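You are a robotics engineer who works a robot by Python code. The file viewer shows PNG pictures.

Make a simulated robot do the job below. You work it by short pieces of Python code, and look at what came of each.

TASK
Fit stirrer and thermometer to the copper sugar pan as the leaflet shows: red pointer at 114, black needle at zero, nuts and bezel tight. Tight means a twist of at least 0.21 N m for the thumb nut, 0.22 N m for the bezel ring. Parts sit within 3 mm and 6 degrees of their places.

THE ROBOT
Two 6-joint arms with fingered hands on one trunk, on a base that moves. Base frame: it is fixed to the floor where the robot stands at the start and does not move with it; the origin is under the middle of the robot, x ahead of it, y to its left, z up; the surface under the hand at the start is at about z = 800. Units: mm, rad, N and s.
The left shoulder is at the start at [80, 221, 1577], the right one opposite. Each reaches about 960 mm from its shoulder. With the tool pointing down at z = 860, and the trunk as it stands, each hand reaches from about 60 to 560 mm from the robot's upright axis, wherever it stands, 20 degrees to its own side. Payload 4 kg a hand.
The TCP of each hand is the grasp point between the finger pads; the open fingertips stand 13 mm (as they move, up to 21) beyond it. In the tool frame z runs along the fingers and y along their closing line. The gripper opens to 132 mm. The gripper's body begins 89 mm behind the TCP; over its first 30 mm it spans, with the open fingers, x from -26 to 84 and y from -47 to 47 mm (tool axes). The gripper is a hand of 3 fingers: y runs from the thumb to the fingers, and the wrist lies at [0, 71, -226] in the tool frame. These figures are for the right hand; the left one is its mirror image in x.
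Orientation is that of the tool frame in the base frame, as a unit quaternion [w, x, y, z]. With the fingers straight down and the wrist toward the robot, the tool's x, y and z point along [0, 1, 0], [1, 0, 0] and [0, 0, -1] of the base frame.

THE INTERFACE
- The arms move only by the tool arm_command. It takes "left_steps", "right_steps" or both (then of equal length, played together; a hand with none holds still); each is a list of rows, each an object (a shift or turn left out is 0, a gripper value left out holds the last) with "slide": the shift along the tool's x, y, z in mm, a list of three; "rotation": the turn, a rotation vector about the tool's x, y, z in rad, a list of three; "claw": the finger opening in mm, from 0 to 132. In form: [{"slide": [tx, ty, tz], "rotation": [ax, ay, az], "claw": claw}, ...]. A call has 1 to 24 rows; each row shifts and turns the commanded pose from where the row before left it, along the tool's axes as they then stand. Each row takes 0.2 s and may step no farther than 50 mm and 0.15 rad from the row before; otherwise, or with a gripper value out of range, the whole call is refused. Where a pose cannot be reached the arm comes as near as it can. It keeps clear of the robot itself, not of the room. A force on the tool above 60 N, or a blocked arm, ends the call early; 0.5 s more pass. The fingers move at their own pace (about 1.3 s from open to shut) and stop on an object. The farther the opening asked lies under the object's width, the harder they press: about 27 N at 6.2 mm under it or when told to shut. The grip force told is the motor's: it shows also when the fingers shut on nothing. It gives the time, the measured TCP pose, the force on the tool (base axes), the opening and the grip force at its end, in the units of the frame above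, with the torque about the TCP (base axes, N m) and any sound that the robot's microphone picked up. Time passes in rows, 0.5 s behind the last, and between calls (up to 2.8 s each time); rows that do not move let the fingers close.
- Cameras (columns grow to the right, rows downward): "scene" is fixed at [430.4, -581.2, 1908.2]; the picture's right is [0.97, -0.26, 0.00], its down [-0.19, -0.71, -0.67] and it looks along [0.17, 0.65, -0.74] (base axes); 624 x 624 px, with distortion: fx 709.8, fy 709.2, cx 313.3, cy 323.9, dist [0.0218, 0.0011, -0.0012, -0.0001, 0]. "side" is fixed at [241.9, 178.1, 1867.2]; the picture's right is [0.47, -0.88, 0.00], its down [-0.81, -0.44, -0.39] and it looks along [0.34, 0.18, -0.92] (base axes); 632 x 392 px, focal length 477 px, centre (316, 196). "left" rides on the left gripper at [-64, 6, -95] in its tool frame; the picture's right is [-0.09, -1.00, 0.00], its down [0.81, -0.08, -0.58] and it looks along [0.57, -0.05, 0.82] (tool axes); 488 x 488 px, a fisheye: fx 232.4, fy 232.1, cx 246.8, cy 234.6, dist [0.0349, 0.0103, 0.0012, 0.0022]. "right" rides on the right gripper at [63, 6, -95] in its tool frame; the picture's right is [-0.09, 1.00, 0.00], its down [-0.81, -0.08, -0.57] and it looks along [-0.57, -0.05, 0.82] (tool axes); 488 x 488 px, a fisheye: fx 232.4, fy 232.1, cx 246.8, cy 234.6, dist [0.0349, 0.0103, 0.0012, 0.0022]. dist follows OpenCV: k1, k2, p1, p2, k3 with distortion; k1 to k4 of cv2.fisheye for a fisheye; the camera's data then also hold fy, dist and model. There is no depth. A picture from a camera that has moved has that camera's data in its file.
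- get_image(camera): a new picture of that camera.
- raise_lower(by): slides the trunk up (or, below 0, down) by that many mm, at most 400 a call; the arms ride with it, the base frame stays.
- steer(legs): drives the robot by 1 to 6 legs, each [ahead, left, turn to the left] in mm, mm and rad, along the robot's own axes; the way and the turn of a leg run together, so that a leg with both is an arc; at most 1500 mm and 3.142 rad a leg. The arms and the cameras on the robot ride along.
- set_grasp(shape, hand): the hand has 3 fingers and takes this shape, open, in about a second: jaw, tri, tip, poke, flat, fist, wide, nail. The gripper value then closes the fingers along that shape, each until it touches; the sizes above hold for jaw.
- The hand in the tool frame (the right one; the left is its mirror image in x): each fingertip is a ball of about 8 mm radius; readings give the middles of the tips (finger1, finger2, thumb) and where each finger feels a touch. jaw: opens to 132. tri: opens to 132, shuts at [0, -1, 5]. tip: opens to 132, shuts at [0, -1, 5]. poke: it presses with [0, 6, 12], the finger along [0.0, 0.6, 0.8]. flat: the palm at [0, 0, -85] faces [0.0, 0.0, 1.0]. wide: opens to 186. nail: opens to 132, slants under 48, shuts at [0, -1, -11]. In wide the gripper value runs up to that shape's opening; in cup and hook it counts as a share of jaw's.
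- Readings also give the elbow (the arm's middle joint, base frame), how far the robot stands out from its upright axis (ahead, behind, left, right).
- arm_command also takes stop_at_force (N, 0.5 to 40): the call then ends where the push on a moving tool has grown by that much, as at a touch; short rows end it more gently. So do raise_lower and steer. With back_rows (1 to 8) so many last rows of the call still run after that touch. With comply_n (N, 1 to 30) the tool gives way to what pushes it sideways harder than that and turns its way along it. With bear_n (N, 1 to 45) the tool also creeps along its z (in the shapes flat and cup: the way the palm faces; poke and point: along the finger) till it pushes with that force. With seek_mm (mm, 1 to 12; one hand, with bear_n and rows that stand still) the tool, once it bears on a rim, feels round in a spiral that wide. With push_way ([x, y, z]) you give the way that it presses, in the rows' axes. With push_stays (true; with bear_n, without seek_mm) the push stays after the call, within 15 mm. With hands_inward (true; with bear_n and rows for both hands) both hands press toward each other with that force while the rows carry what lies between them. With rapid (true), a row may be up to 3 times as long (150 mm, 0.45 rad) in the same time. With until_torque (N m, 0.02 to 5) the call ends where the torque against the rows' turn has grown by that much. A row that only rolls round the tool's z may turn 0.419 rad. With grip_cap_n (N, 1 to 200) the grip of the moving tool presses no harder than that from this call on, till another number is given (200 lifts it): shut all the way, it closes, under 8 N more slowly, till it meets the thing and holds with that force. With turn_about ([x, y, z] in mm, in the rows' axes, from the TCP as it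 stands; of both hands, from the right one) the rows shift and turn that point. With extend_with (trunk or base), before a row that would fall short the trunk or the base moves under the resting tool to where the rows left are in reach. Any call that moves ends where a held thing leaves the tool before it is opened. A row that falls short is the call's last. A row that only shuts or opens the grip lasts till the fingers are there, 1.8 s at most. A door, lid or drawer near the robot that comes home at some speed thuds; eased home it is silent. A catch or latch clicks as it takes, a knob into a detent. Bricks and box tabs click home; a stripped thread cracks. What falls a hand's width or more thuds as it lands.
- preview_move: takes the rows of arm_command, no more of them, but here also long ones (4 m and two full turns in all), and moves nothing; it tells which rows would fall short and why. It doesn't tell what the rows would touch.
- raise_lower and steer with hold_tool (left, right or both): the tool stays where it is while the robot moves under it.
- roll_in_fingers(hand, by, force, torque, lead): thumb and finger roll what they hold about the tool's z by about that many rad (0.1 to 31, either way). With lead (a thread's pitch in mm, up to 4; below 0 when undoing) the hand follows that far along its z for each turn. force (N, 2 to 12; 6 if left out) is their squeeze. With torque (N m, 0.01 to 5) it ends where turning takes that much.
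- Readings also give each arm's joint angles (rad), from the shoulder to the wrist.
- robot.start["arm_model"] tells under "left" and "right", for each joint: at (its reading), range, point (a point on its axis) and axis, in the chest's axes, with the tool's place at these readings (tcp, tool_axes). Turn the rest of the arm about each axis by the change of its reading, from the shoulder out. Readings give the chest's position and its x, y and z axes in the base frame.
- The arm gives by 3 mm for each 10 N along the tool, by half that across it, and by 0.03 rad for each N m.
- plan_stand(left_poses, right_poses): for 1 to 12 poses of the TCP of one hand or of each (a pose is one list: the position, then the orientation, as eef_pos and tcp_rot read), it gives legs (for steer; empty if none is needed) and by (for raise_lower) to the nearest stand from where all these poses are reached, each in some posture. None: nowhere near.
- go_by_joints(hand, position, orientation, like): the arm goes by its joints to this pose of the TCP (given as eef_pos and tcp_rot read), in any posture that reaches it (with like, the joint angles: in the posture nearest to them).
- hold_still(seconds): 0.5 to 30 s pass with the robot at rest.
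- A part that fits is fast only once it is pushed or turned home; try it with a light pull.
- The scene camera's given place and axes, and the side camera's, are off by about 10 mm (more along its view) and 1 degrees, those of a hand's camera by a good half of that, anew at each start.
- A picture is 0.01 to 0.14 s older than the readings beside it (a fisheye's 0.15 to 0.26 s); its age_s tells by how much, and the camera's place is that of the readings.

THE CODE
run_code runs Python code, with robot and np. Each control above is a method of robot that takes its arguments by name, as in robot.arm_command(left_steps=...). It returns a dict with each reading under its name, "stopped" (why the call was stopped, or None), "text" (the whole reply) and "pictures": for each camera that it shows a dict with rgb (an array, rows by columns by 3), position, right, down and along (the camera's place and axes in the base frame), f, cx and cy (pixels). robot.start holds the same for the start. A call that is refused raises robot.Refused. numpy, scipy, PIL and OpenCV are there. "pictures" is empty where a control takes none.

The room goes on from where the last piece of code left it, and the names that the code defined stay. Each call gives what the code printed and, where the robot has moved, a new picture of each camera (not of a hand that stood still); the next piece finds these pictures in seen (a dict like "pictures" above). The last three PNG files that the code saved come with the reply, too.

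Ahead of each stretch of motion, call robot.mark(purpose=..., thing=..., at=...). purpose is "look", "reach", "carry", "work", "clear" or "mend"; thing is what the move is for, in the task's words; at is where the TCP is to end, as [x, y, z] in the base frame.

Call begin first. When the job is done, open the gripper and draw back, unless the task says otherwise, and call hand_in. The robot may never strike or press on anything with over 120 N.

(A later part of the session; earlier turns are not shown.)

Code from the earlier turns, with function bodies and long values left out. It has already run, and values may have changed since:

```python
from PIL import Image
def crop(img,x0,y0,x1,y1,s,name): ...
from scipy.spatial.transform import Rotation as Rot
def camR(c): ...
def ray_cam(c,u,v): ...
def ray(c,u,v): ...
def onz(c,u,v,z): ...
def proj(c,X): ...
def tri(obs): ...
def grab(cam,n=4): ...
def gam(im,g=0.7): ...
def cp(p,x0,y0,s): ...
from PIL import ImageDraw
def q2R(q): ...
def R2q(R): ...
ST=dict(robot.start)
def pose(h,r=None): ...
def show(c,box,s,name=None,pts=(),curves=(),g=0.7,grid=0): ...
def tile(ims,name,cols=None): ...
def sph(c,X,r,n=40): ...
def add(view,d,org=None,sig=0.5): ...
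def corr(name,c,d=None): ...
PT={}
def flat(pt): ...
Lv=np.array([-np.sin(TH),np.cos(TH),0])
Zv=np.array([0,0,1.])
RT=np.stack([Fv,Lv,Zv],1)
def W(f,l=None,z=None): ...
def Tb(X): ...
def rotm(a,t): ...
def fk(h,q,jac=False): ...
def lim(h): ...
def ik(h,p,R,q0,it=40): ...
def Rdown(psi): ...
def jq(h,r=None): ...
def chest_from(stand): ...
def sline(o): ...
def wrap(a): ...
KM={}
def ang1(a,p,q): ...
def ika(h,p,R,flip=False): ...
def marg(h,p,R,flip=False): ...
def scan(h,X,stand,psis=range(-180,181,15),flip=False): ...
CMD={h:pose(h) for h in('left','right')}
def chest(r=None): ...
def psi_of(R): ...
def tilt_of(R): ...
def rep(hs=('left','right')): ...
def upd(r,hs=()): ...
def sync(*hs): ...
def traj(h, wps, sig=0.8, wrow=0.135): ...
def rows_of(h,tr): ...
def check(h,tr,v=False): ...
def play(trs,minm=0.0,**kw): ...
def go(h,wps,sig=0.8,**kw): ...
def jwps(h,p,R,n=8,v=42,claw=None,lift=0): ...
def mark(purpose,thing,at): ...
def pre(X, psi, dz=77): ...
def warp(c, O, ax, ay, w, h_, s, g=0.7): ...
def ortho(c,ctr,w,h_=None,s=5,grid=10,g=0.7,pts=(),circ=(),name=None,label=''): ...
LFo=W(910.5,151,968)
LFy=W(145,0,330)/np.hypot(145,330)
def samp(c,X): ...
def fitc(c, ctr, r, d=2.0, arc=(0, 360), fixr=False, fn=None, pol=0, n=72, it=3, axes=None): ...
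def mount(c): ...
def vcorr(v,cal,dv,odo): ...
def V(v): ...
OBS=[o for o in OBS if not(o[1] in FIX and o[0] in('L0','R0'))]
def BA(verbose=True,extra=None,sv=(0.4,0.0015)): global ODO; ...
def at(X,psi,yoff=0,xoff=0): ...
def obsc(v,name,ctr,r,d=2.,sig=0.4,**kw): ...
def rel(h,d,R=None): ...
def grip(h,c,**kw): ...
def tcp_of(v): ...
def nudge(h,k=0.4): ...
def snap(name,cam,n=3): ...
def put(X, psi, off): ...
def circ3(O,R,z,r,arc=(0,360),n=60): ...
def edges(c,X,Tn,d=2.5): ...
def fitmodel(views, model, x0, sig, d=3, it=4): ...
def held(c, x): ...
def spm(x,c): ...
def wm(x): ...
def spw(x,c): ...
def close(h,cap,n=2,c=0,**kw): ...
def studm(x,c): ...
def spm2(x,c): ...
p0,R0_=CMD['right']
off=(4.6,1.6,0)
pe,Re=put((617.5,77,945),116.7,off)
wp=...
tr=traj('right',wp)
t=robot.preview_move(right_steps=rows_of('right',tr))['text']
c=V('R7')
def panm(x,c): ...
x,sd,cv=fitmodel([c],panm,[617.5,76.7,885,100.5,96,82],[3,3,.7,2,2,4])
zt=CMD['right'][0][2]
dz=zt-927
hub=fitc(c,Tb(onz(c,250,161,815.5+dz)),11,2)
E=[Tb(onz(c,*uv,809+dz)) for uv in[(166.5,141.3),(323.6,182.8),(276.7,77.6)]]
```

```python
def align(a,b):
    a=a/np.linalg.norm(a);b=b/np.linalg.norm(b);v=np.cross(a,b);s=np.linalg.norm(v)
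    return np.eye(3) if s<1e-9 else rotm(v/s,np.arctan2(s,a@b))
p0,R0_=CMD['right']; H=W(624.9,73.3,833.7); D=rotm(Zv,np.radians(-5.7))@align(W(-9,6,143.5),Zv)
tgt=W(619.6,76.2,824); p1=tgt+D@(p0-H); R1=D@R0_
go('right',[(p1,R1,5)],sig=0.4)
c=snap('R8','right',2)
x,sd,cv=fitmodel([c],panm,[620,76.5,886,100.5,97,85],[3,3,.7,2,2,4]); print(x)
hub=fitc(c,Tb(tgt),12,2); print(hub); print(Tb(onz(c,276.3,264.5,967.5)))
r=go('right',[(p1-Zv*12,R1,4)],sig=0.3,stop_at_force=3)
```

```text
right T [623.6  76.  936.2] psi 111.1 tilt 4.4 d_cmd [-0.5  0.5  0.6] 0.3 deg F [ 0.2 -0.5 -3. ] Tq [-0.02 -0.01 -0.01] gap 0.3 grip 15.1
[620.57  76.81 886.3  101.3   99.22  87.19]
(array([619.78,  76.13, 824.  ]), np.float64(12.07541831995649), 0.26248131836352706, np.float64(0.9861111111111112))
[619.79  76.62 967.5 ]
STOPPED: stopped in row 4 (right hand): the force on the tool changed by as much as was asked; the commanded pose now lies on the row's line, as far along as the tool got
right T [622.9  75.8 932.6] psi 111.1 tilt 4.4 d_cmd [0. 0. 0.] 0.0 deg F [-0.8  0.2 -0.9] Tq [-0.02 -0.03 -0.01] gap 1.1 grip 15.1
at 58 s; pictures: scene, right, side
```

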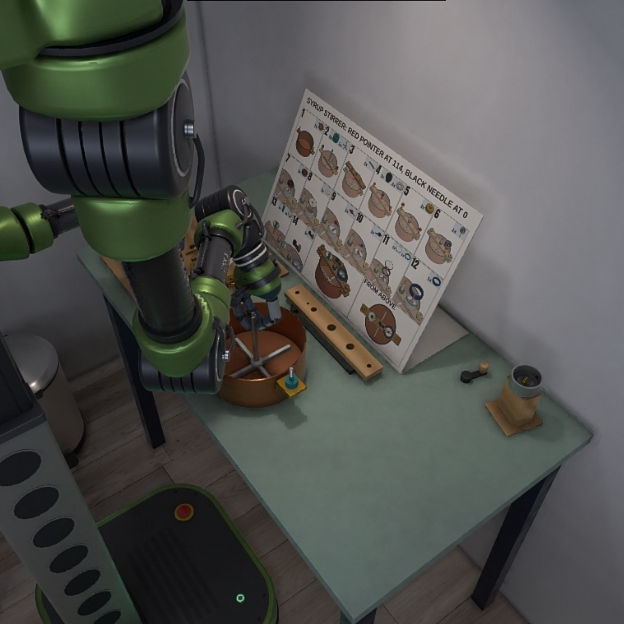

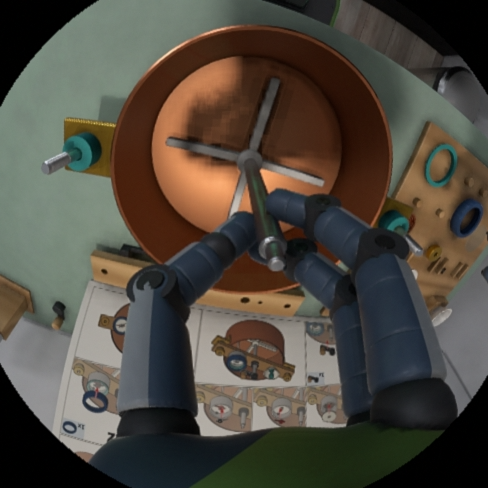

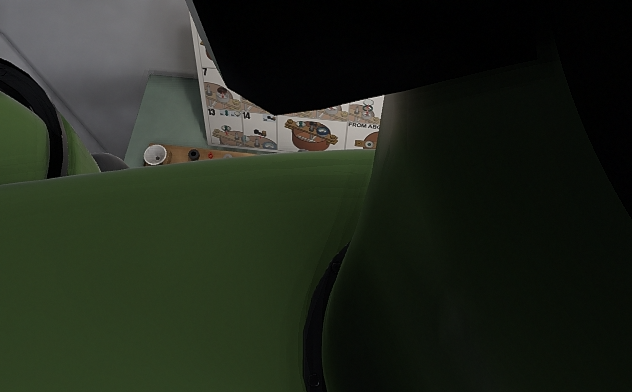

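```python
R9=snap('R9','right',2)
a=ortho(V('L8'),(790,20,825.5),220,110,4,grid=20); b=ortho(V('L10'),(790,130,825.5),220,110,4,grid=20); d=show(V('L7'),(120,250,240,380),4); e=show(R9,(80,225,200,330),4.5)
tile([a,b,d,e],'a.png',2)
for z in(1520,1500,1480,1460):
    for lg in(58.5,80):
        st=(279,43.5,-0.85,z); pc,Rc=chest_from(st); pc=W(279,43.5,z)
        print(z,lg,[round(marg('right',(W(X)-pc)@Rc,Rc.T@Rdown(ps))[0],2) for X,ps in[((790,lg,824),0),((790,lg,850),0),((617.5,135.5-lg,903),180),((617.5,135.5-lg,990),180)]])
```

```text
1520 58.5 [-1, np.float64(0.04), np.float64(0.77), np.float64(0.54)]
1520 80 [-1, -1, np.float64(0.73), np.float64(0.49)]
1500 58.5 [np.float64(0.01), np.float64(0.11), np.float64(0.71), np.float64(0.49)]
1500 80 [-1, np.float64(0.09), np.float64(0.67), np.float64(0.45)]
1480 58.5 [np.float64(0.13), np.float64(0.02), np.float64(0.66), np.float64(0.45)]
1480 80 [np.float64(0.05), np.float64(0.07), np.float64(0.62), np.float64(0.4)]
1460 58.5 [np.float64(0.05), np.float64(-0.05), np.float64(0.6), np.float64(0.4)]
1460 80 [np.float64(0.09), np.float64(-0.02), np.float64(0.56), np.float64(0.36)]
at 58 s; pictures: a.png
```

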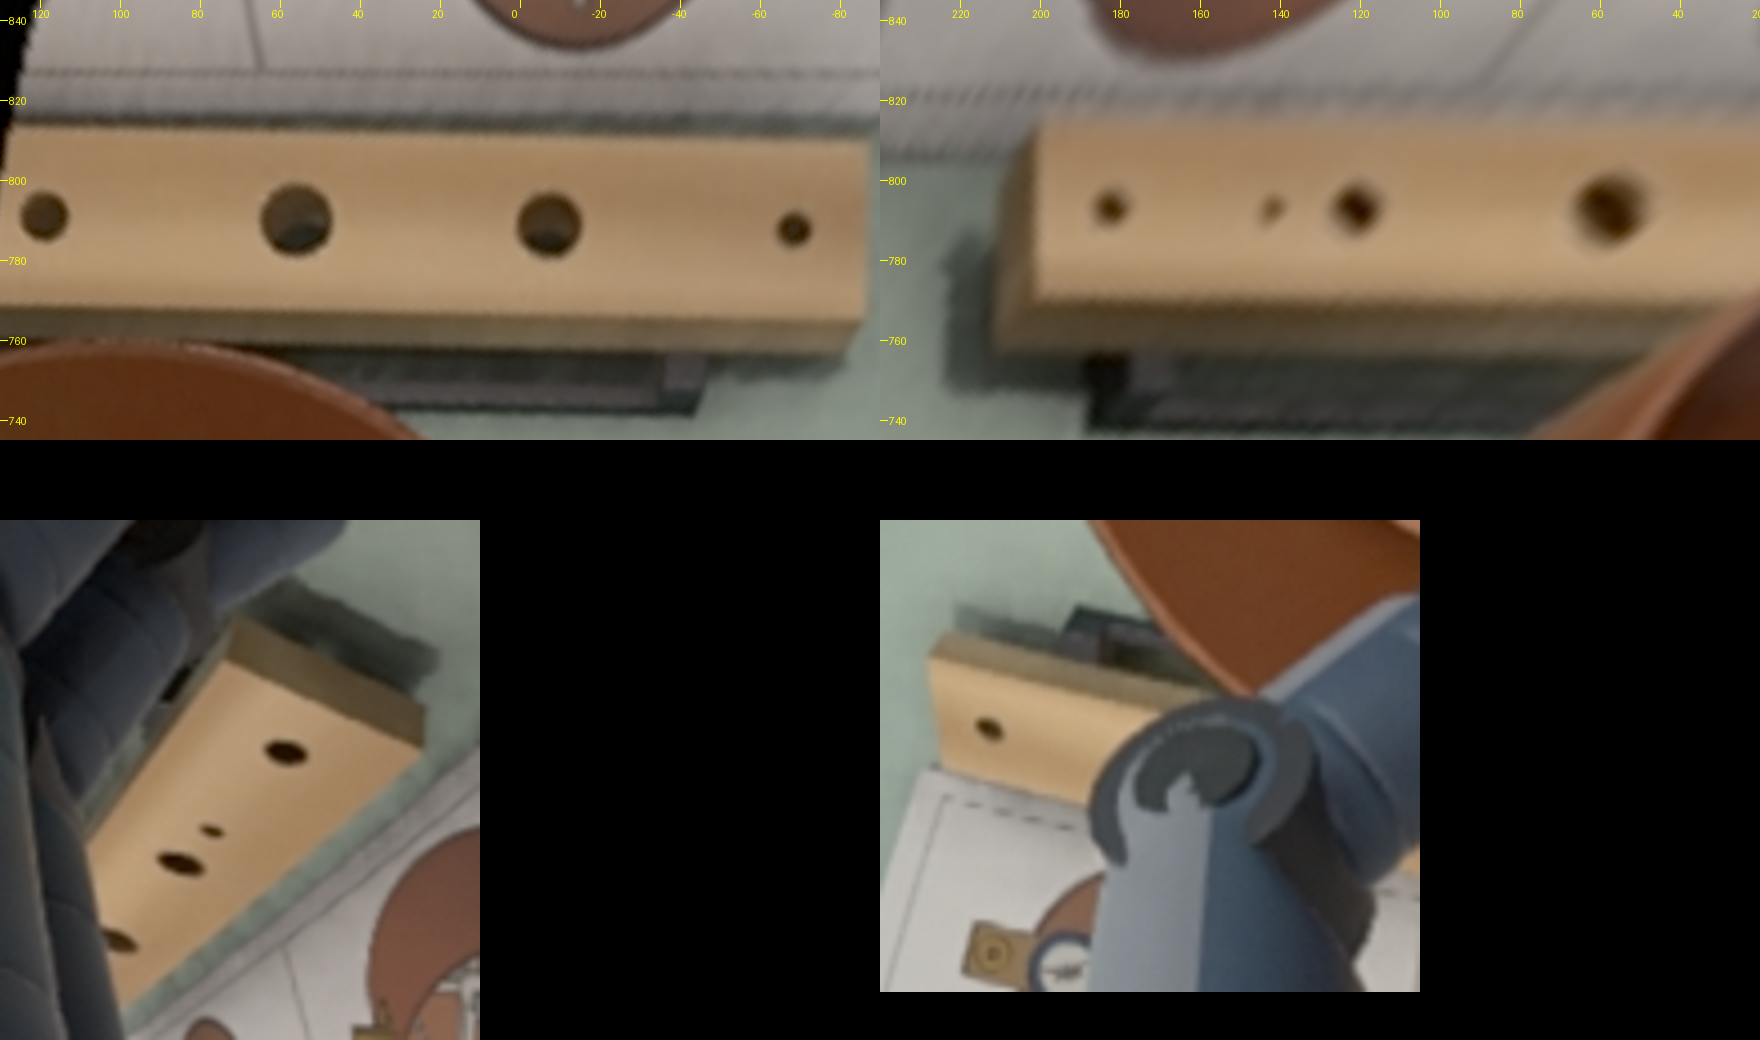

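```python
def onx(v,u,w,x):
    c=V(v); p,R=c['tool']; o=(c['position']-p)@R; d=ray(c,u,w)@R; return o+d*(x-o[0])/d[0]
ims=[]
for v in('R2','R3'):
    c=V(v); p,R=c['tool']; out=[]
    for x in(0,12):
        ys=np.arange(-90,0,.33) if x==0 else np.arange(0,90,.33); zs=np.arange(-100,20,.33)
        X=p+(np.stack([np.full((len(zs),len(ys)),x),np.tile(ys,(len(zs),1)),np.tile(zs[:,None],(1,len(ys)))],2))@R.T
        out.append(gam(samp(c,X),0.6))
    im=Image.fromarray(np.concatenate(out,1)).resize((900,600)); d=ImageDraw.Draw(im)
    for y in range(-80,90,10): d.line([(y+90)*5,0,(y+90)*5,600],fill=(255,255,0) if y%50==0 else (130,130,60)); d.text(((y+90)*5+2,585),str(y),fill='red')
    for z in range(-90,20,10): d.line([0,(z+100)*5,900,(z+100)*5],fill=(130,130,60)); d.text((2,(z+100)*5),str(z),fill='red')
    ims.append(im)
tile(ims,'a.png')
```

```text
at 58 s; pictures: a.png
```

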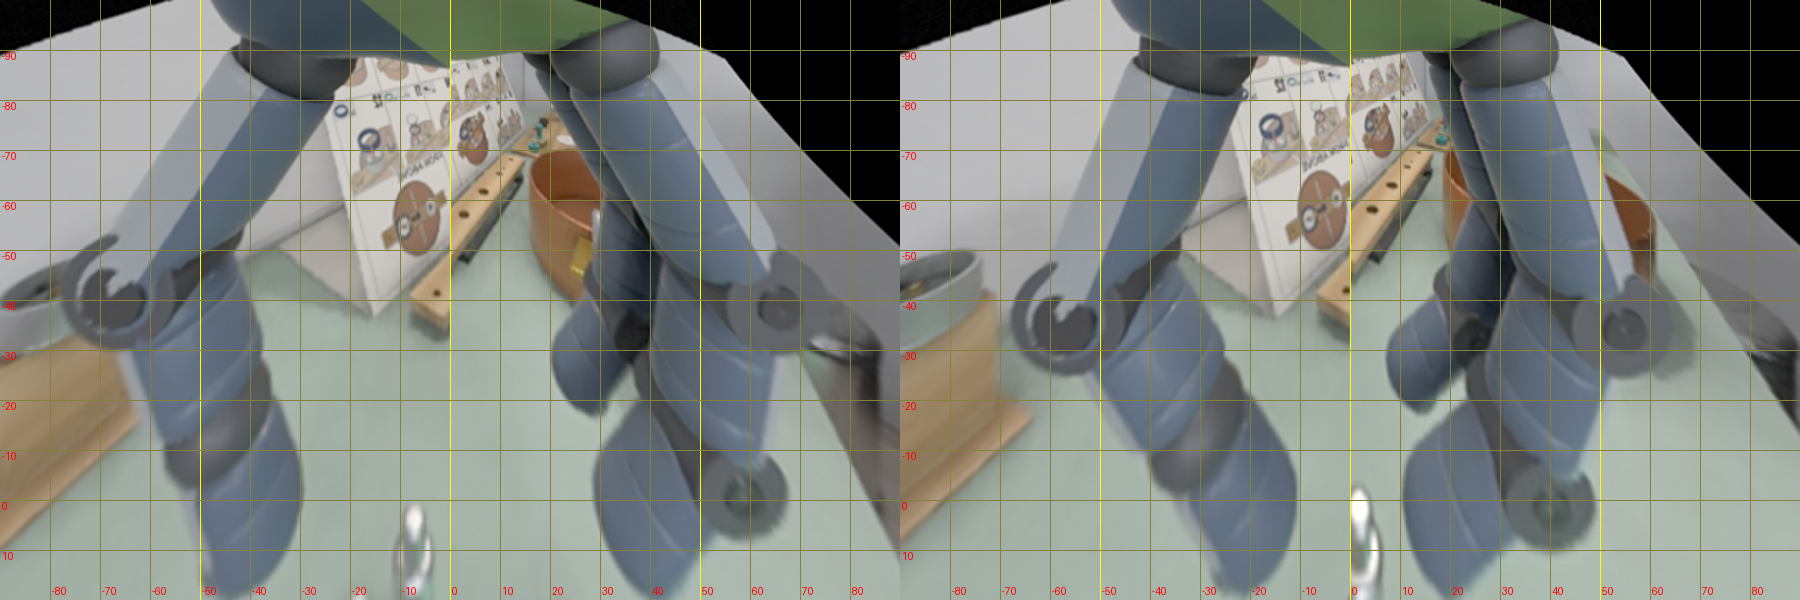

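```python
def tiltR(h,p,R,a,pc=None):
    pc_,Rc=chest(); pc=pc_ if pc is None else pc; s=pc+Rc@KM[h]['s']; d=p-s; d[2]=0; d/=np.linalg.norm(d)
    return rotm(np.cross(d,Zv),np.radians(a))@R
def relief(h,p,R,m=0.1):
    pc,Rc=chest()
    for a in np.arange(0,45,1.):
        R2=tiltR(h,p,R,a)
        if marg(h,(p-pc)@Rc,Rc.T@R2)[0]>=m: return R2
    raise Exception('no relief')
p0,R0_=CMD['right']; mark('clear','stirrer paddle',p0+Zv*55)
grip('right',28)
wp=[(p0+Zv*25,R0_,22,32)]
for X,ps in[((625,77,990),108),((665,72,1000),80),((715,66,990),48),((760,61,970),18)]: wp.append((W(X),relief('right',W(X),Rdown(ps),0.12),40,None))
wp[2]=wp[2][:3]+(50,)
pe=W(787,58.5,950); wp.append((pe,relief('right',pe,Rdown(-1),0.08),25,57))
tr=traj('right',wp); print(len(tr),check('right',tr,True)); t=robot.preview_move(right_steps=rows_of('right',tr)[:24])['text']; print(t)
if 'every row' in t:
    mark('reach','bridge',W(790,58.5,824)); play({'right':tr}); nudge('right'); c=snap('R10','right',2)
```

```text
right T [622.7  74.7 931.2] psi 111.1 tilt 4.4 d_cmd [-0.2 -1.1 -1.4] 0.0 deg F [ 0.1 -0.4 -0.2] Tq [0.   0.01 0.01] gap 27.7 grip 0.0
[[12.4, 22.1, 5.0], [-11.8, 21.1, 5.1], [-0.6, -22.6, 4.4]]
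[623.  76. 936.] 111 4 0.12 [-0.88  0.07  1.49 -0.56 -1.89 -1.17]
[623.  76. 949.] 111 4 0.10 [-0.89  0.06  1.54 -0.57 -1.91 -1.18]
[624.  76. 966.] 110 5 0.09 [-0.9   0.02  1.64 -0.58 -1.92 -1.15]
[626.  76. 980.] 109 10 0.10 [-0.92 -0.03  1.74 -0.6  -1.9  -1.07]
[631.  76. 990.] 105 15 0.12 [-0.92 -0.06  1.79 -0.6  -1.89 -0.97]
[640.  75. 994.] 99 19 0.12 [-0.89 -0.07  1.81 -0.56 -1.89 -0.86]
[650.  74. 996.] 93 22 0.12 [-0.86 -0.08  1.82 -0.51 -1.89 -0.76]
[660.  73. 998.] 87 25 0.12 [-0.83 -0.08  1.83 -0.47 -1.88 -0.65]
[671.  71. 998.] 80 27 0.12 [-0.8  -0.07  1.82 -0.41 -1.88 -0.55]
[683.  70. 996.] 72 29 0.12 [-0.76 -0.05  1.8  -0.34 -1.89 -0.45]
[695.  68. 994.] 64 30 0.12 [-0.71 -0.03  1.77 -0.28 -1.89 -0.35]
[707.  67. 991.] 56 30 0.12 [-0.67 -0.01  1.75 -0.2  -1.88 -0.26]
[718.  66. 988.] 47 30 0.12 [-0.64  0.01  1.71 -0.13 -1.88 -0.16]
[730.  64. 983.] 39 30 0.12 [-0.6   0.05  1.66 -0.06 -1.89 -0.07]
[741.  63. 978.] 30 29 0.12 [-0.56  0.08  1.61  0.02 -1.89  0.03]
[753.  62. 973.] 22 27 0.12 [-0.53  0.12  1.55  0.09 -1.89  0.12]
[763.  61. 967.] 14 25 0.11 [-0.5   0.17  1.47  0.16 -1.89  0.21]
[772.  60. 961.] 8 21 0.09 [-0.48  0.23  1.37  0.22 -1.91  0.31]
[780.  59. 955.] 3 17 0.08 [-0.46  0.3   1.26  0.27 -1.93  0.39]
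[785.  59. 951.] -1 14 0.08 [-0.45  0.34  1.18  0.31 -1.93  0.44]
[787.  58. 950.] -2 13 0.08 [-0.44  0.36  1.16  0.32 -1.92  0.46]
21 0.08153427581820472
every row is in reach
right fingertips at the last pose, as now bent (base frame): [[725.0, 368.0, 951.0], [733.0, 345.0, 948.0], [688.0, 341.0, 942.0]]
right T [789.1  56.9 949.7] psi -1.8 tilt 13.3 d_cmd [ 2.1 -1.6 -0.3] 0.4 deg F [ 0.1 -0.1 -0.4] Tq [ 0.01 -0.01  0.01] gap 56.3 grip 0.0
at 64 s; pictures: scene, right, side
```

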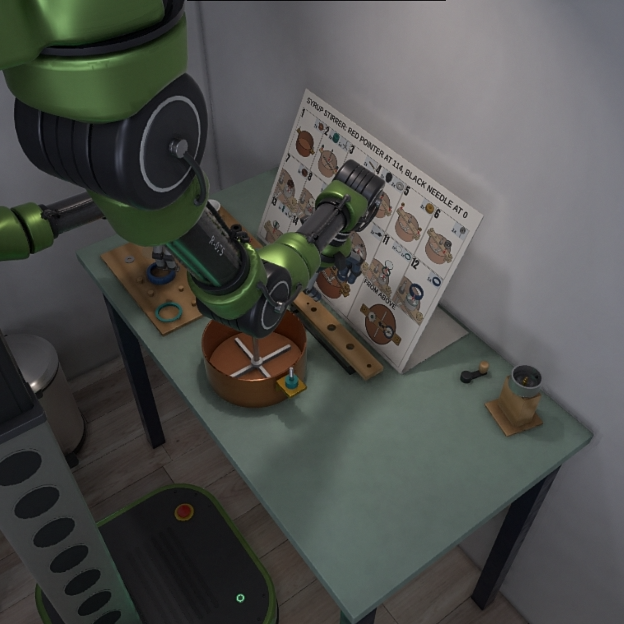

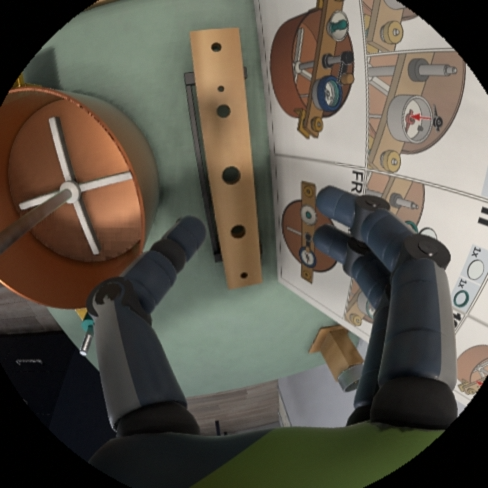

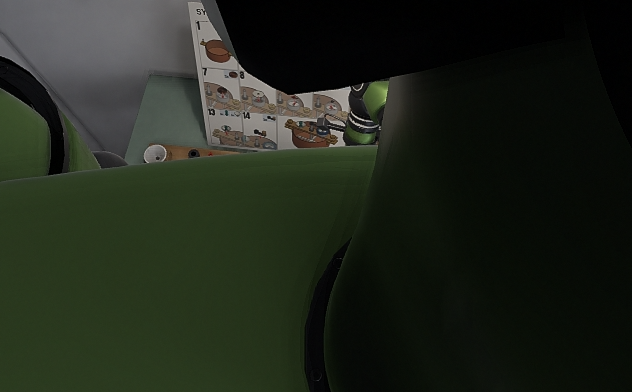

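```python
HR=dict(brL=4.5,brP=3,brT=6,brC=9,brF=8,brR=4.5)
for k,r0 in HR.items(): obsc('R10',k,Tb(PT[k]),r0,3,sig=0.4)
for k in('brT','brC','brF','brR'): obsc('L8',k,Tb(PT[k])+[-1,-2,0],HR[k],2.5,sig=0.5)
for k in('brL','brP','brT','brC'): obsc('L5',k,Tb(PT[k])+[-1,-1,0],HR[k],2.5,sig=0.6)
add('L8',dict(studR=(245.6,189.3),lugRa=(216.3,184),lugRb=(263.3,194.3)),sig=0.7)
add('R7',dict(brR=(103,241.6),brF=(144.4,256.5),brT=(234.2,284.6),brP=(248.3,288.6),brL=(273.5,295.2),studR=(64,137.5)),sig=0.7)
BA(extra=flat,sv=(0.8,0.002)); print({k:Tb(PT[k]).round(1).tolist() for k in list(HR)+['studL','studR']})
c=V('R10')
Image.fromarray(warp(c,LFo-LFy*45-Lv*115,-Lv,LFy,300,270,4.5,0.7)).save('b.png')
ortho(c,(790,58,825.5),320,90,4.5,name='a.png',grid=20,pts=[Tb(PT[k]) for k in HR])
```

```text
R10 brL [790.55 180.27 824.79] r 4.21 e 0.15 ok 1.00
R10 brP [789.19 140.01 825.33] r 2.91 e 0.09 ok 1.00
R10 brT [789.05 119.28 826.15] r 6.09 e 0.19 ok 1.00
R10 brC [787.83  56.37 825.56] r 8.89 e 0.23 ok 1.00
R10 brF [786.01  -6.67 826.04] r 7.56 e 0.28 ok 1.00
R10 brR [784.86 -69.2  824.71] r 3.35 e 0.18 ok 1.00
L8 brT [790.27 118.64 826.15] r 5.84 e 0.18 ok 1.00
L8 brC [790.08  55.75 825.56] r 8.70 e 0.19 ok 1.00
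L8 brF [788.46  -7.28 826.04] r 7.46 e 0.34 ok 1.00
L8 brR [788.28 -68.85 824.71] r 3.63 e 0.18 ok 1.00
L5 brL [792.98 180.08 824.79] r 3.39 e 0.30 ok 1.00
L5 brP [792.03 139.82 825.33] r 1.47 e 0.17 ok 1.00
L5 brT [791.33 119.57 826.15] r 5.10 e 0.18 ok 1.00
L5 brC [790.98  55.82 825.56] r 9.76 e 0.44 ok 1.00
left [-0.95 -2.89  4.59] [ 0.08 -0.15  0.3 ] sd [0.55 0.76 0.89] [0.14 0.12 0.1 ]
right [-6.55 -1.03 -1.79] [-0.34  0.12 -0.32] sd [0.96 0.82 0.96] [0.16 0.19 0.15]
odo [0.34 0.14] -0.12878905294953 cost 61.7 311
 dv L5 [ 0.3   0.35 -0.19] [ 0.02 -0.03  0.05]
 dv L6 [-0.42 -0.94 -0.02] [-0.02  0.02 -0.05]
 dv L8 [0.34 0.59 0.06] [0.03 0.   0.05]
 dv R5 [ 0.39 -0.34  0.03] [-0.03 -0.01  0.01]
 dv R7 [-0.5   0.13  0.2 ] [0.02 0.02 0.02]
 dv R10 [0.7  0.02 0.02] [ 0.01 -0.03  0.04]
res ('C0', 'tabFL') [-1.13 -3.61]
{'brL': [791.6, 180.5, 826.1], 'brP': [790.5, 140.4, 826.7], 'brT': [790.4, 119.8, 826.3], 'brC': [789.2, 56.9, 826.6], 'brF': [787.6, -6.1, 827.0], 'brR': [786.8, -67.4, 826.5], 'studL': [617.7, 201.0, 923.5], 'studR': [616.3, -46.8, 924.3]}
at 64 s; pictures: b.png, a.png
```

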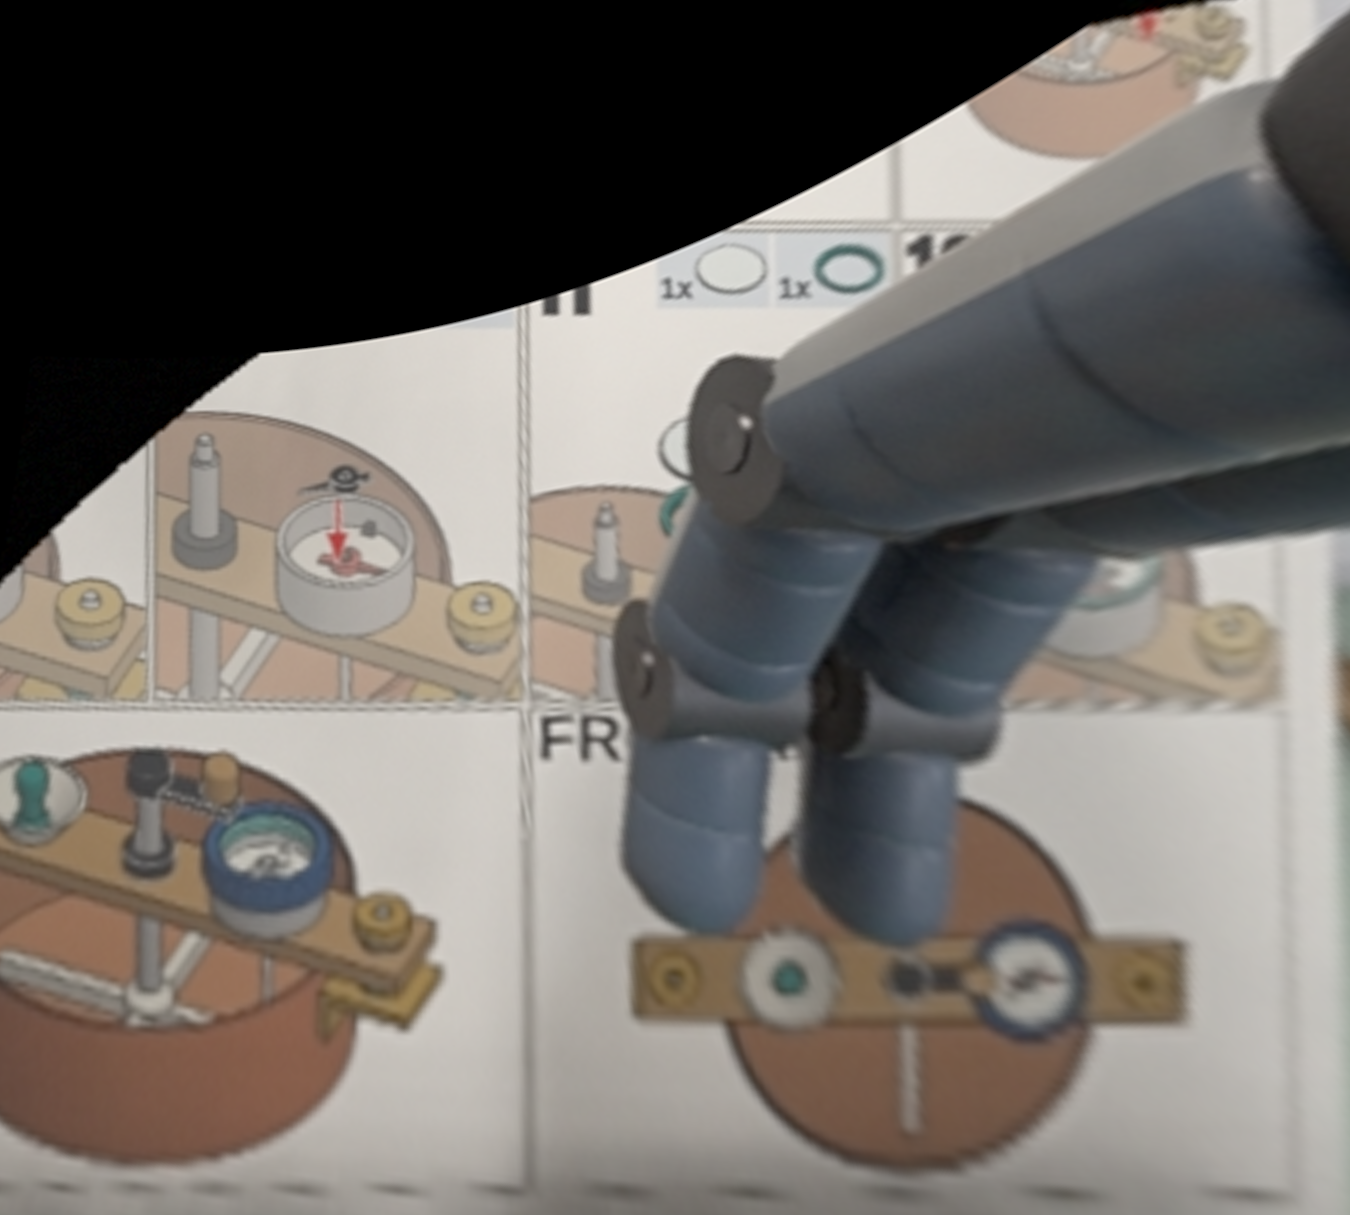

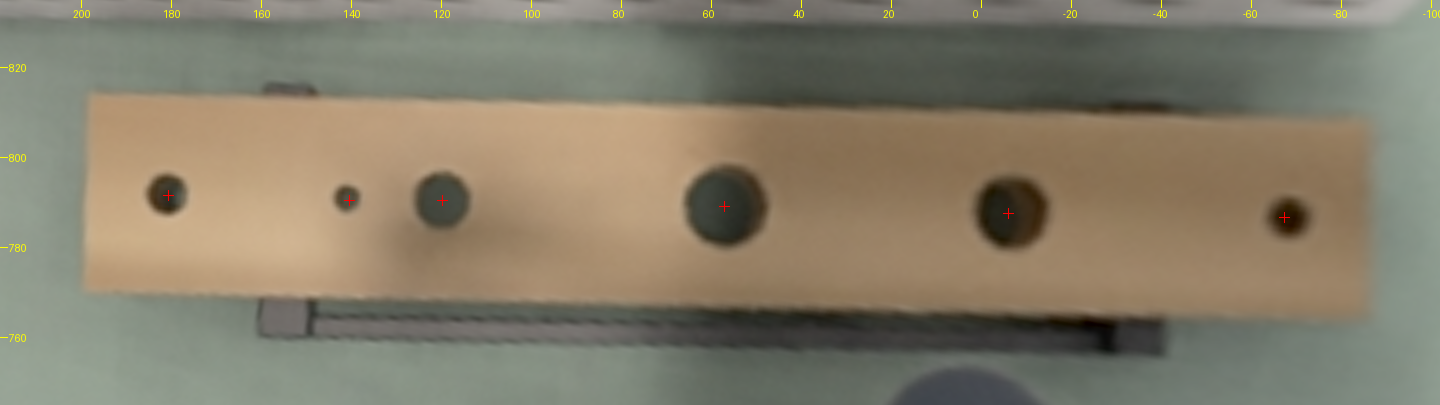

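```python
pe=W(788.5,62,928); tr=traj('right',[(pe,Rdown(-1.1),12)]); print(check('right',tr))
play({'right':tr})
z0=ST['chest position'][2]
r=upd(robot.raise_lower(by=-84,hold_tool='left')); dz=ST['chest position'][2]-z0; print(dz)
CMD['right']=(CMD['right'][0]+Zv*dz,CMD['right'][1]); rep(); nudge('right',0.5); nudge('left',0.5)
c=snap('R11','right',2)
for k in('brL','brP','brT','brC','brF'): print(k,fitc(c,Tb(PT[k]),HR[k],2.5))
pc,Rc=chest(); print([marg('right',(W(789,62,z)-pc)@Rc,Rc.T@Rdown(-1.1))[0] for z in(822,825,830,840)])
```

```text
0.06858094911512036
right T [786.7  60.  927.6] psi -1.1 tilt 0.3 d_cmd [-1.8 -2.  -0.4] 0.3 deg F [-0.5  0.4 -1. ] Tq [-0.01  0.01 -0.01] gap 56.4 grip 0.0
-81.79999999999995
left T [595.2 335.6 926.2] psi -138.1 tilt 0.3 d_cmd [-0.2  1.   1. ] 0.2 deg F [-0.3  0.3  1. ] Tq [ 0.01 -0.01  0.  ] gap 44.6 grip 0.0
right T [789.   62.5 844.1] psi -1.1 tilt 0.4 d_cmd [ 0.5  0.5 -2.1] 0.4 deg F [0.8 0.1 0.5] Tq [0.03 0.03 0.01] gap 56.4 grip 0.0
brL (array([791.58, 180.48, 826.11]), 4.5, 9.0, 0)
brP (array([790.72, 140.75, 826.72]), np.float64(2.9046748538875002), 0.04884571928532366, np.float64(1.0))
brT (array([790.56, 119.87, 826.29]), np.float64(6.26926707623924), 0.0822195203329839, np.float64(1.0))
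brC (array([789.7 ,  56.87, 826.58]), np.float64(9.019328856465012), 0.12816637285061686, np.float64(1.0))
brF (array([788.96,  -5.44, 827.02]), np.float64(7.851771827594541), 0.2115282432401162, np.float64(1.0))
[np.float64(0.029180257562481982), np.float64(0.04783095517003403), np.float64(0.07874340130867154), np.float64(0.13991297660521582)]
at 68 s; pictures: scene, right, side
```

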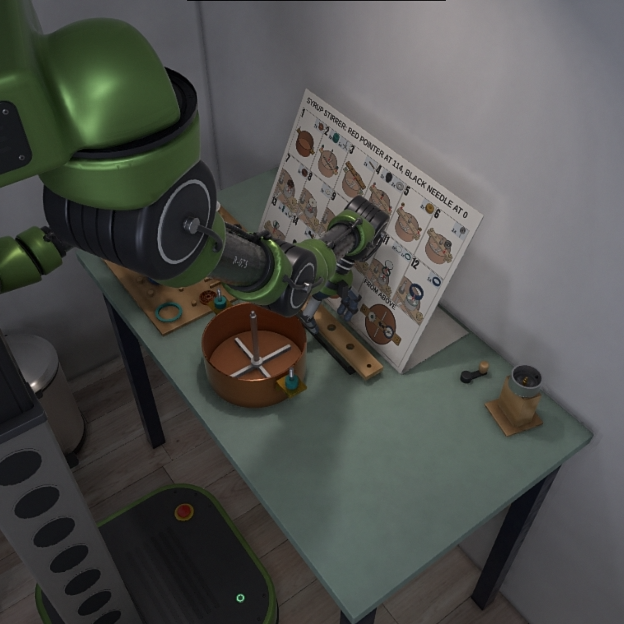

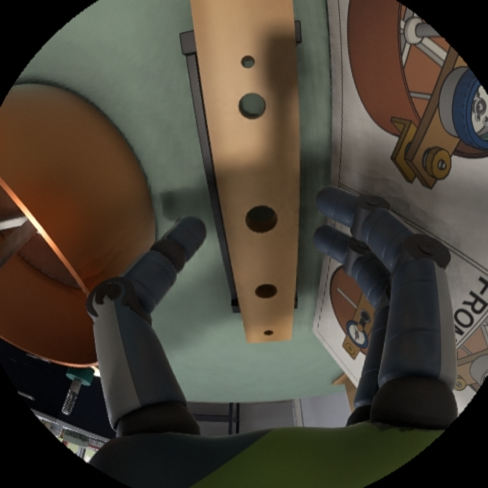

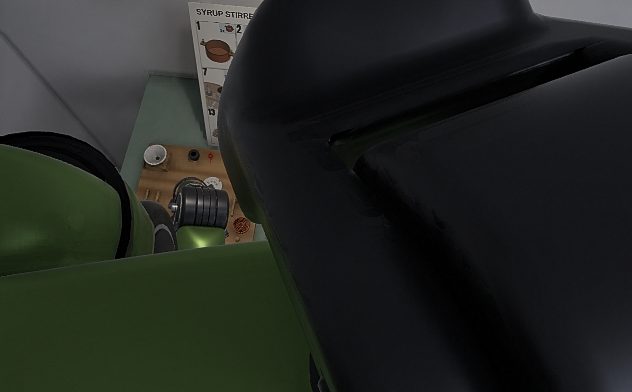

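```python
pe=W(790.2,62,825.5); go('right',[(pe,Rdown(-1.0),8)],sig=0.5)
close('right',25,n=3)
c=snap('R12','right',2)
for k in('brP','brT','brC','brF'): print(k,fitc(c,Tb(PT[k]),HR[k],2.5))
if 38<ST['right_finger_gap']<46:
    mark('carry','bridge',W(617,72,904))
    z0=ST['chest position'][2]
    r=upd(robot.raise_lower(by=88,hold_tool='left')); dz=ST['chest position'][2]-z0; print(dz)
    CMD['right']=(CMD['right'][0]+Zv*dz,CMD['right'][1]); rep(); nudge('right',0.5); nudge('left',0.3)
    print(ST['right_fingertips'],ST['right_touch'],ST['chest position'])
```

```text
right T [790.2  61.8 824.1] psi -1.1 tilt 0.4 d_cmd [-0.  -0.2 -1.4] 0.4 deg F [-0.6 -0.6  0.2] Tq [ 0.01 -0.    0.02] gap 56.4 grip 0.1
right T [790.3  61.6 824. ] psi -1.1 tilt 0.4 d_cmd [ 0.1 -0.4 -1.5] 0.4 deg F [ 0.3  0.3 -0.6] Tq [0.02 0.02 0.02] gap 39.6 grip 25.4
[[11.7, 27.3, 5.3], [-11.4, 28.1, 5.4], [-0.3, -27.5, 2.8]] [[12.0, 23.0, 5.4], [-11.9, 23.0, 4.7], [-0.1, -20.7, 3.0]]
brP (array([792.51, 141.14, 826.72]), np.float64(2.9942414926057137), 0.04904036898410861, np.float64(1.0))
brT (array([792.28, 119.69, 826.29]), np.float64(6.4929643586713155), 0.05629563331451756, np.float64(1.0))
brC (array([791.55,  54.85, 826.58]), np.float64(9.366232410811461), 0.11498706135060234, np.float64(1.0))
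brF (array([790.42,  -9.56, 827.02]), np.float64(7.905737345179741), 0.20206298497580516, np.float64(1.0))
85.09999999999991
left T [596.3 334.6 924.7] psi -138.1 tilt 0.3 d_cmd [ 0.9 -0.5 -1. ] 0.2 deg F [-0.1 -0.4  0.1] Tq [ 0.05 -0.   -0.01] gap 44.6 grip 0.1
right T [789.8  62.7 912.1] psi -1.1 tilt 0.4 d_cmd [-0.4  0.7  1.5] 0.4 deg F [-0.4 -0.2 -0.8] Tq [-0.02 -0.03  0.  ] gap 39.6 grip 24.5
[[11.7, 27.3, 5.3], [-11.4, 28.1, 5.4], [-0.3, -27.5, 2.8]] [[11.1, 22.8, 5.1], [-12.3, 23.3, 5.2], [0.1, -21.0, 3.2]] [240.3, 143.3, 1577.8]
at 73 s; pictures: scene, right, side
```

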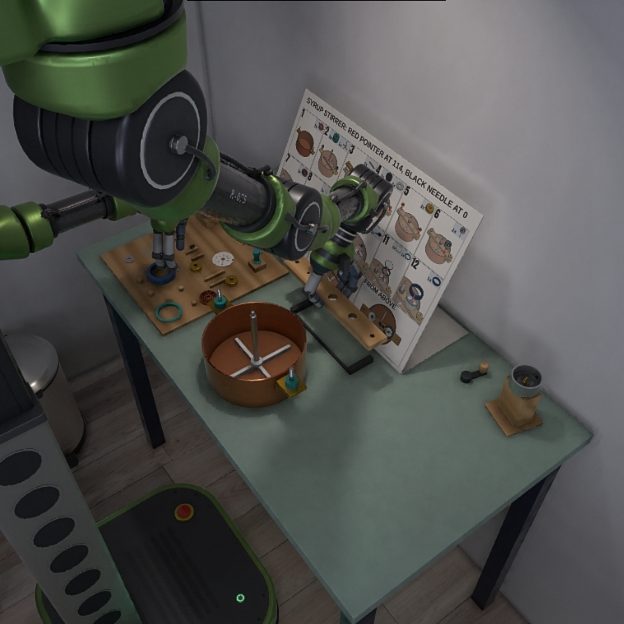

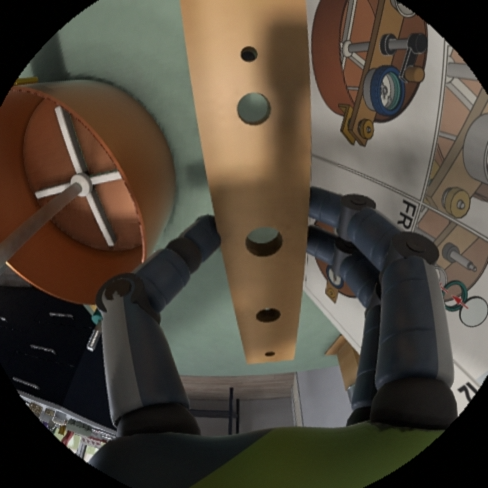

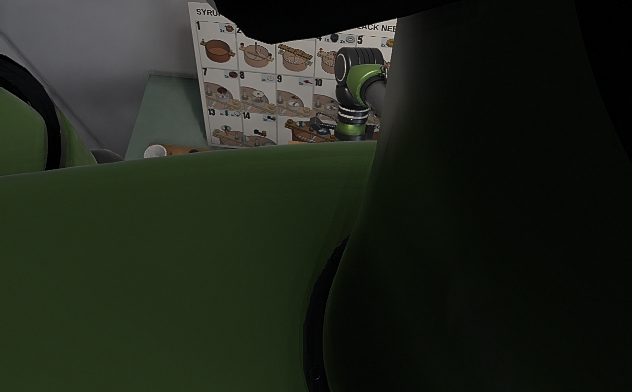

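```python
BH=dict(brL=(124,4.4),brP=(83.8,2.9),brT=(63,6.25),brC=(0,9),brF=(-63,7.85),brR=(-124,4.4))
def heldb(c,x):
    p,R=c['tool']; return p+R@x[:3],R@Rot.from_rotvec(np.radians(x[3:6])).as_matrix()
def line3(O,R,a,b,n=15):
    a=np.array(a,float);b=np.array(b,float); X=a+np.linspace(0,1,n)[:,None]*(b-a); return O+X@R.T,np.tile(R@(b-a)/np.linalg.norm(b-a),(n,1))
def brm(x,c):
    O,R=heldb(c,x); out=[circ3(O+R[:,0]*BH[k][0],R,0,BH[k][1],n=24 if k!='brR' else 12) for k in('brP','brT','brC','brF','brR')]
    for s in(22,-22): out+=[line3(O,R,(30,s,0),(95,s,0)),line3(O,R,(-60,s,0),(-138,s,0),10)]
    return out
R13=snap('R13','right',3); ims=[]
for v,x0 in(('R11',[-5,1,19,0,0,0]),('R12',[-5,1,-3,0,0,0]),('R13',[-5,1,-3,0,0,0])):
    c=V(v); x,sd,cv=fitmodel([c],brm,x0,[3,3,4,4,4,3],d=4); print(v,x,sd); ims.append(show(c,(170,20,330,380),3,curves=cv[0]))
tile(ims,'a.png'); XB=x.copy()
def brpose(p,R): return p+R@XB[:3],R@Rot.from_rotvec(np.radians(XB[3:6])).as_matrix()
def brclear(p,R):
    O,B=brpose(p,R); G=np.array([[a,b,z] for a in np.linspace(-142,142,30) for b in(-22,0,22) for z in(0,13)]); X=Tb(O+G@B.T)
    leaf=((840+(X[:,2]-803)*145/330-X[:,0])*0.915).min()
    def post(f,l,z): return np.hypot(np.clip(np.hypot(X[:,0]-f,X[:,1]-l)-5,0,None),np.clip(X[:,2]-z,0,None)).min()
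    return np.array([leaf,post(617,77,964),post(617,201,925),post(617,-47,925),X[:,2].min(),X[:,1].max()]).round(0)
wp=[]
for X,ps in[((775,52,950),3),((758,35,985),40),((742,25,1010),85),((715,40,1015),130),((680,62,1000),165),((668,70,992),179.5)]: wp.append((W(X),relief('right',W(X),Rdown(ps),0.07),35))
tr=traj('right',wp,wrow=0.14); print(len(tr),check('right',tr))
for p,R,_ in tr: print(Tb(p).round(0),round(psi_of(R)),round(tilt_of(R)),brclear(p,R))
```

```text
R11 [-5.34  1.13 18.33  1.16  0.08 -0.48] [0.05 0.05 0.11 0.76 0.09 0.03]
R12 [-4.97  1.41 -4.04  2.85 -0.07 -0.38] [0.04 0.04 0.08 0.52 0.07 0.03]
R13 [-4.93  1.42 -3.95  2.63 -0.21 -0.38] [0.04 0.05 0.08 0.55 0.07 0.03]
27 0.038858533872078826
[789.  61. 915.] -1 2 [ 67. 146. 146. 145. 904. 199.]
[784.  58. 927.] 1 6 [ 71. 140. 139. 143. 910. 196.]
[777.  53. 944.] 3 12 [ 74. 132. 127. 142. 920. 192.]
[772.  49. 955.] 9 17 [ 71. 121. 113. 146. 930. 188.]
[769.  46. 963.] 16 20 [ 64. 109.  98. 150. 942. 184.]
[765.  42. 971.] 24 22 [ 58.  94.  86. 152. 955. 177.]
[761.  39. 978.] 33 24 [ 54.  76.  82. 150. 955. 168.]
[758.  35. 984.] 41 26 [ 51.  58.  84. 145. 955. 157.]
[755.  33. 989.] 50 25 [ 48.  37.  87. 138. 954. 144.]
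[752.  31. 994.] 58 23 [ 46.  16.  88. 128. 955. 130.]
[750.  30. 998.] 66 21 [ 45.   3.  96. 114. 957. 114.]
[ 747.   28. 1003.] 73 19 [ 45.   2. 110. 100. 959.  96.]
[ 744.   27. 1007.] 81 17 [ 48.   6. 128.  84. 963.  77.]
[ 740.   26. 1010.] 88 15 [ 51.  17. 146.  72. 968.  58.]
[ 736.   28. 1011.] 96 13 [ 52.  34. 163.  64. 974.  64.]
[ 732.   31. 1012.] 103 10 [ 54.  47. 175.  61. 980.  86.]
[ 727.   33. 1013.] 110 7 [ 59.  59. 182.  63. 987. 106.]
[ 722.   36. 1014.] 118 4 [ 66.  67. 184.  69. 993. 126.]
[ 717.   39. 1014.] 125 2 [ 75.  73. 181.  75. 999. 144.]
[ 711.   42. 1013.] 133 0 [  89.   73.  171.   78. 1002.  161.]
[ 704.   47. 1010.] 141 0 [ 106.   69.  155.   75. 1000.  177.]
[ 696.   52. 1007.] 149 0 [126.  62. 136.  71. 996. 191.]
[ 688.   57. 1003.] 157 0 [148.  54. 115.  68. 993. 202.]
[680.  62. 999.] 166 0 [171.  45.  93.  64. 989. 210.]
[673.  66. 996.] 173 0 [192.  37.  75.  62. 985. 215.]
[669.  69. 993.] 178 0 [206.  31.  65.  61. 982. 217.]
[668.  70. 992.] 180 0 [211.  30.  62.  61. 981. 217.]
at 73 s; pictures: a.png
```

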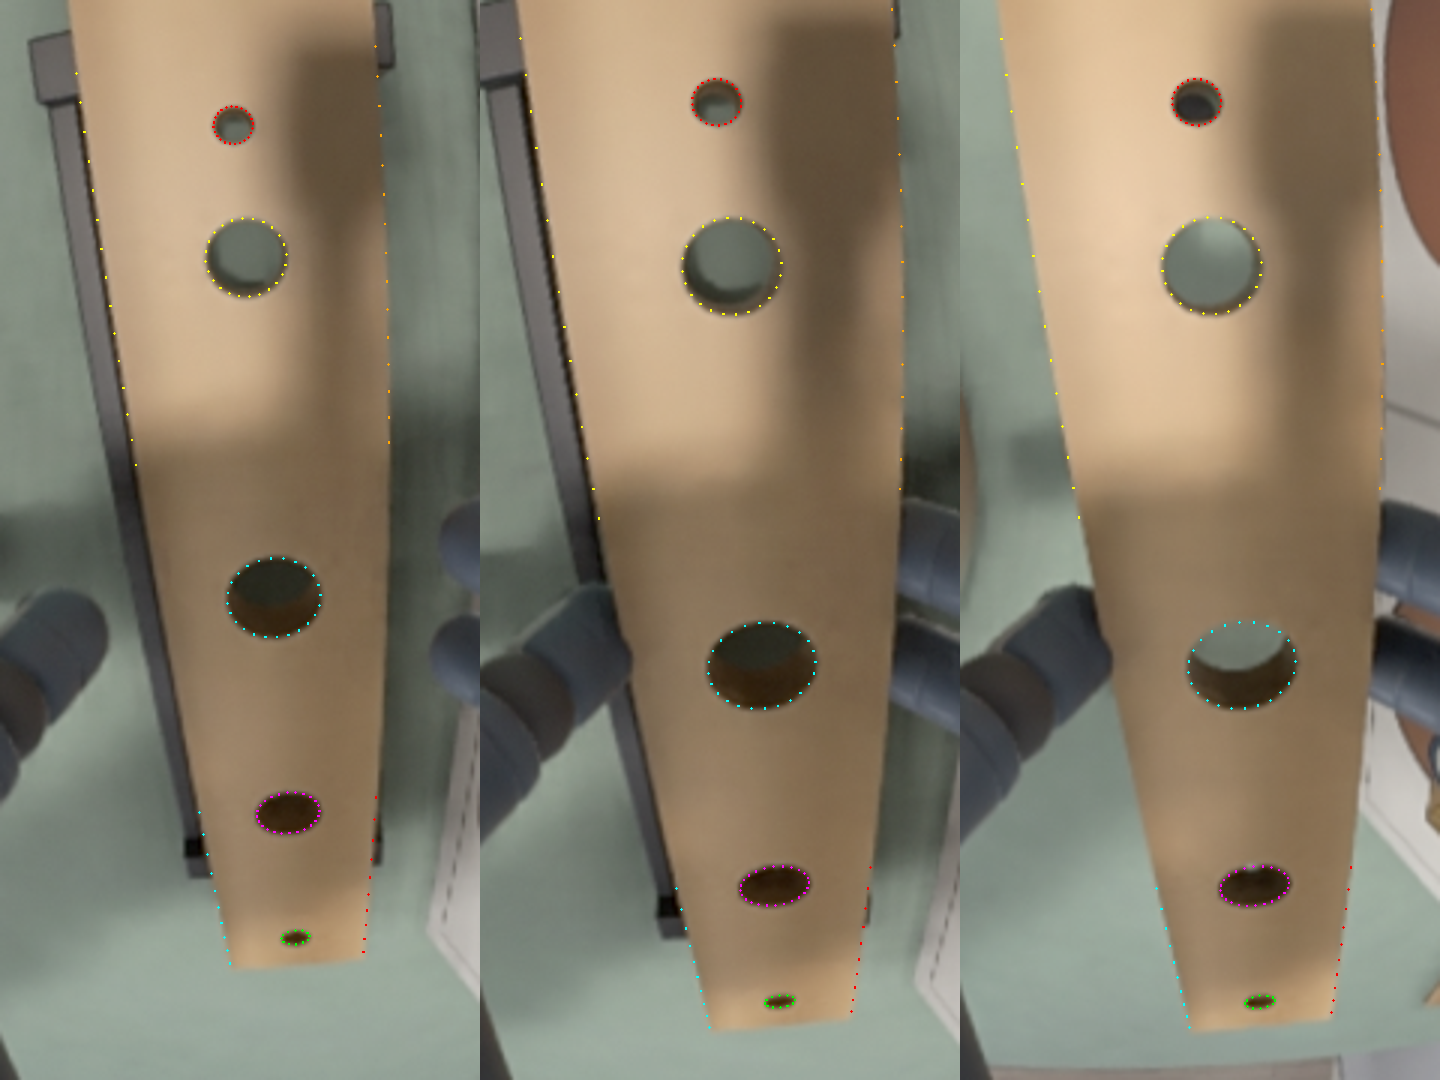

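```python
wp=[]
for X,ps in[((778,48,965),3),((768,15,1012),40),((758,0,1040),85),((725,25,1025),130),((685,60,1000),165),((668,70,990),179.5)]: wp.append((W(X),relief('right',W(X),Rdown(ps),0.08),35))
tr=traj('right',wp,wrow=0.147); print(len(tr),check('right',tr))
cl=np.array([brclear(p,R) for p,R,_ in tr]); print(cl.min(0),cl[:,-1].max(),max(tilt_of(R) for p,R,_ in tr))
t=robot.preview_move(right_steps=rows_of('right',tr)[:24])['text']; print(t)
if cl[:,:4].min()>22 and 'every row' in t:
    play({'right':tr}); nudge('right',0.5); print(ST['right_fingertips'],ST['right_touch'])
    c=snap('R14','right',3); x,sd,cv=fitmodel([c],brm,XB,[3,3,4,4,4,3],d=4); print(x)
    show(c,(0,0,488,488),2.4,'a.png',curves=cv[0],pts=[proj(c,PT[k]) for k in('studL','studR','lugL','lugR','lugLa','lugRa')]+[proj(c,W(617,77,963))],grid=20)
```

```text
27 0.04426159466695112
[ 50.  28.  60.  59. 904.  36.] 217.0 29.480195910868623
every row is in reach
right fingertips at the last pose, as now bent (base frame): [[586.0, 295.0, 996.0], [583.0, 319.0, 996.0], [639.0, 314.0, 998.0]]
right T [667.3  69.2 990.4] psi 179.3 tilt 0.3 d_cmd [-0.7 -0.8  0.4] 0.3 deg F [-0.3  0.6 -2.8] Tq [-0.01  0.03  0.01] gap 39.6 grip 24.9
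[[11.8, 26.9, 5.2], [-11.7, 27.3, 4.4], [-0.3, -27.5, 2.8]] [[11.1, 22.1, 5.3], [-11.5, 22.4, 5.6], [-0.1, -21.3, 3.5]]
[-5.02  1.01 -3.73  1.4   0.2  -0.49]
at 79 s; pictures: scene, right, side, a.png
```

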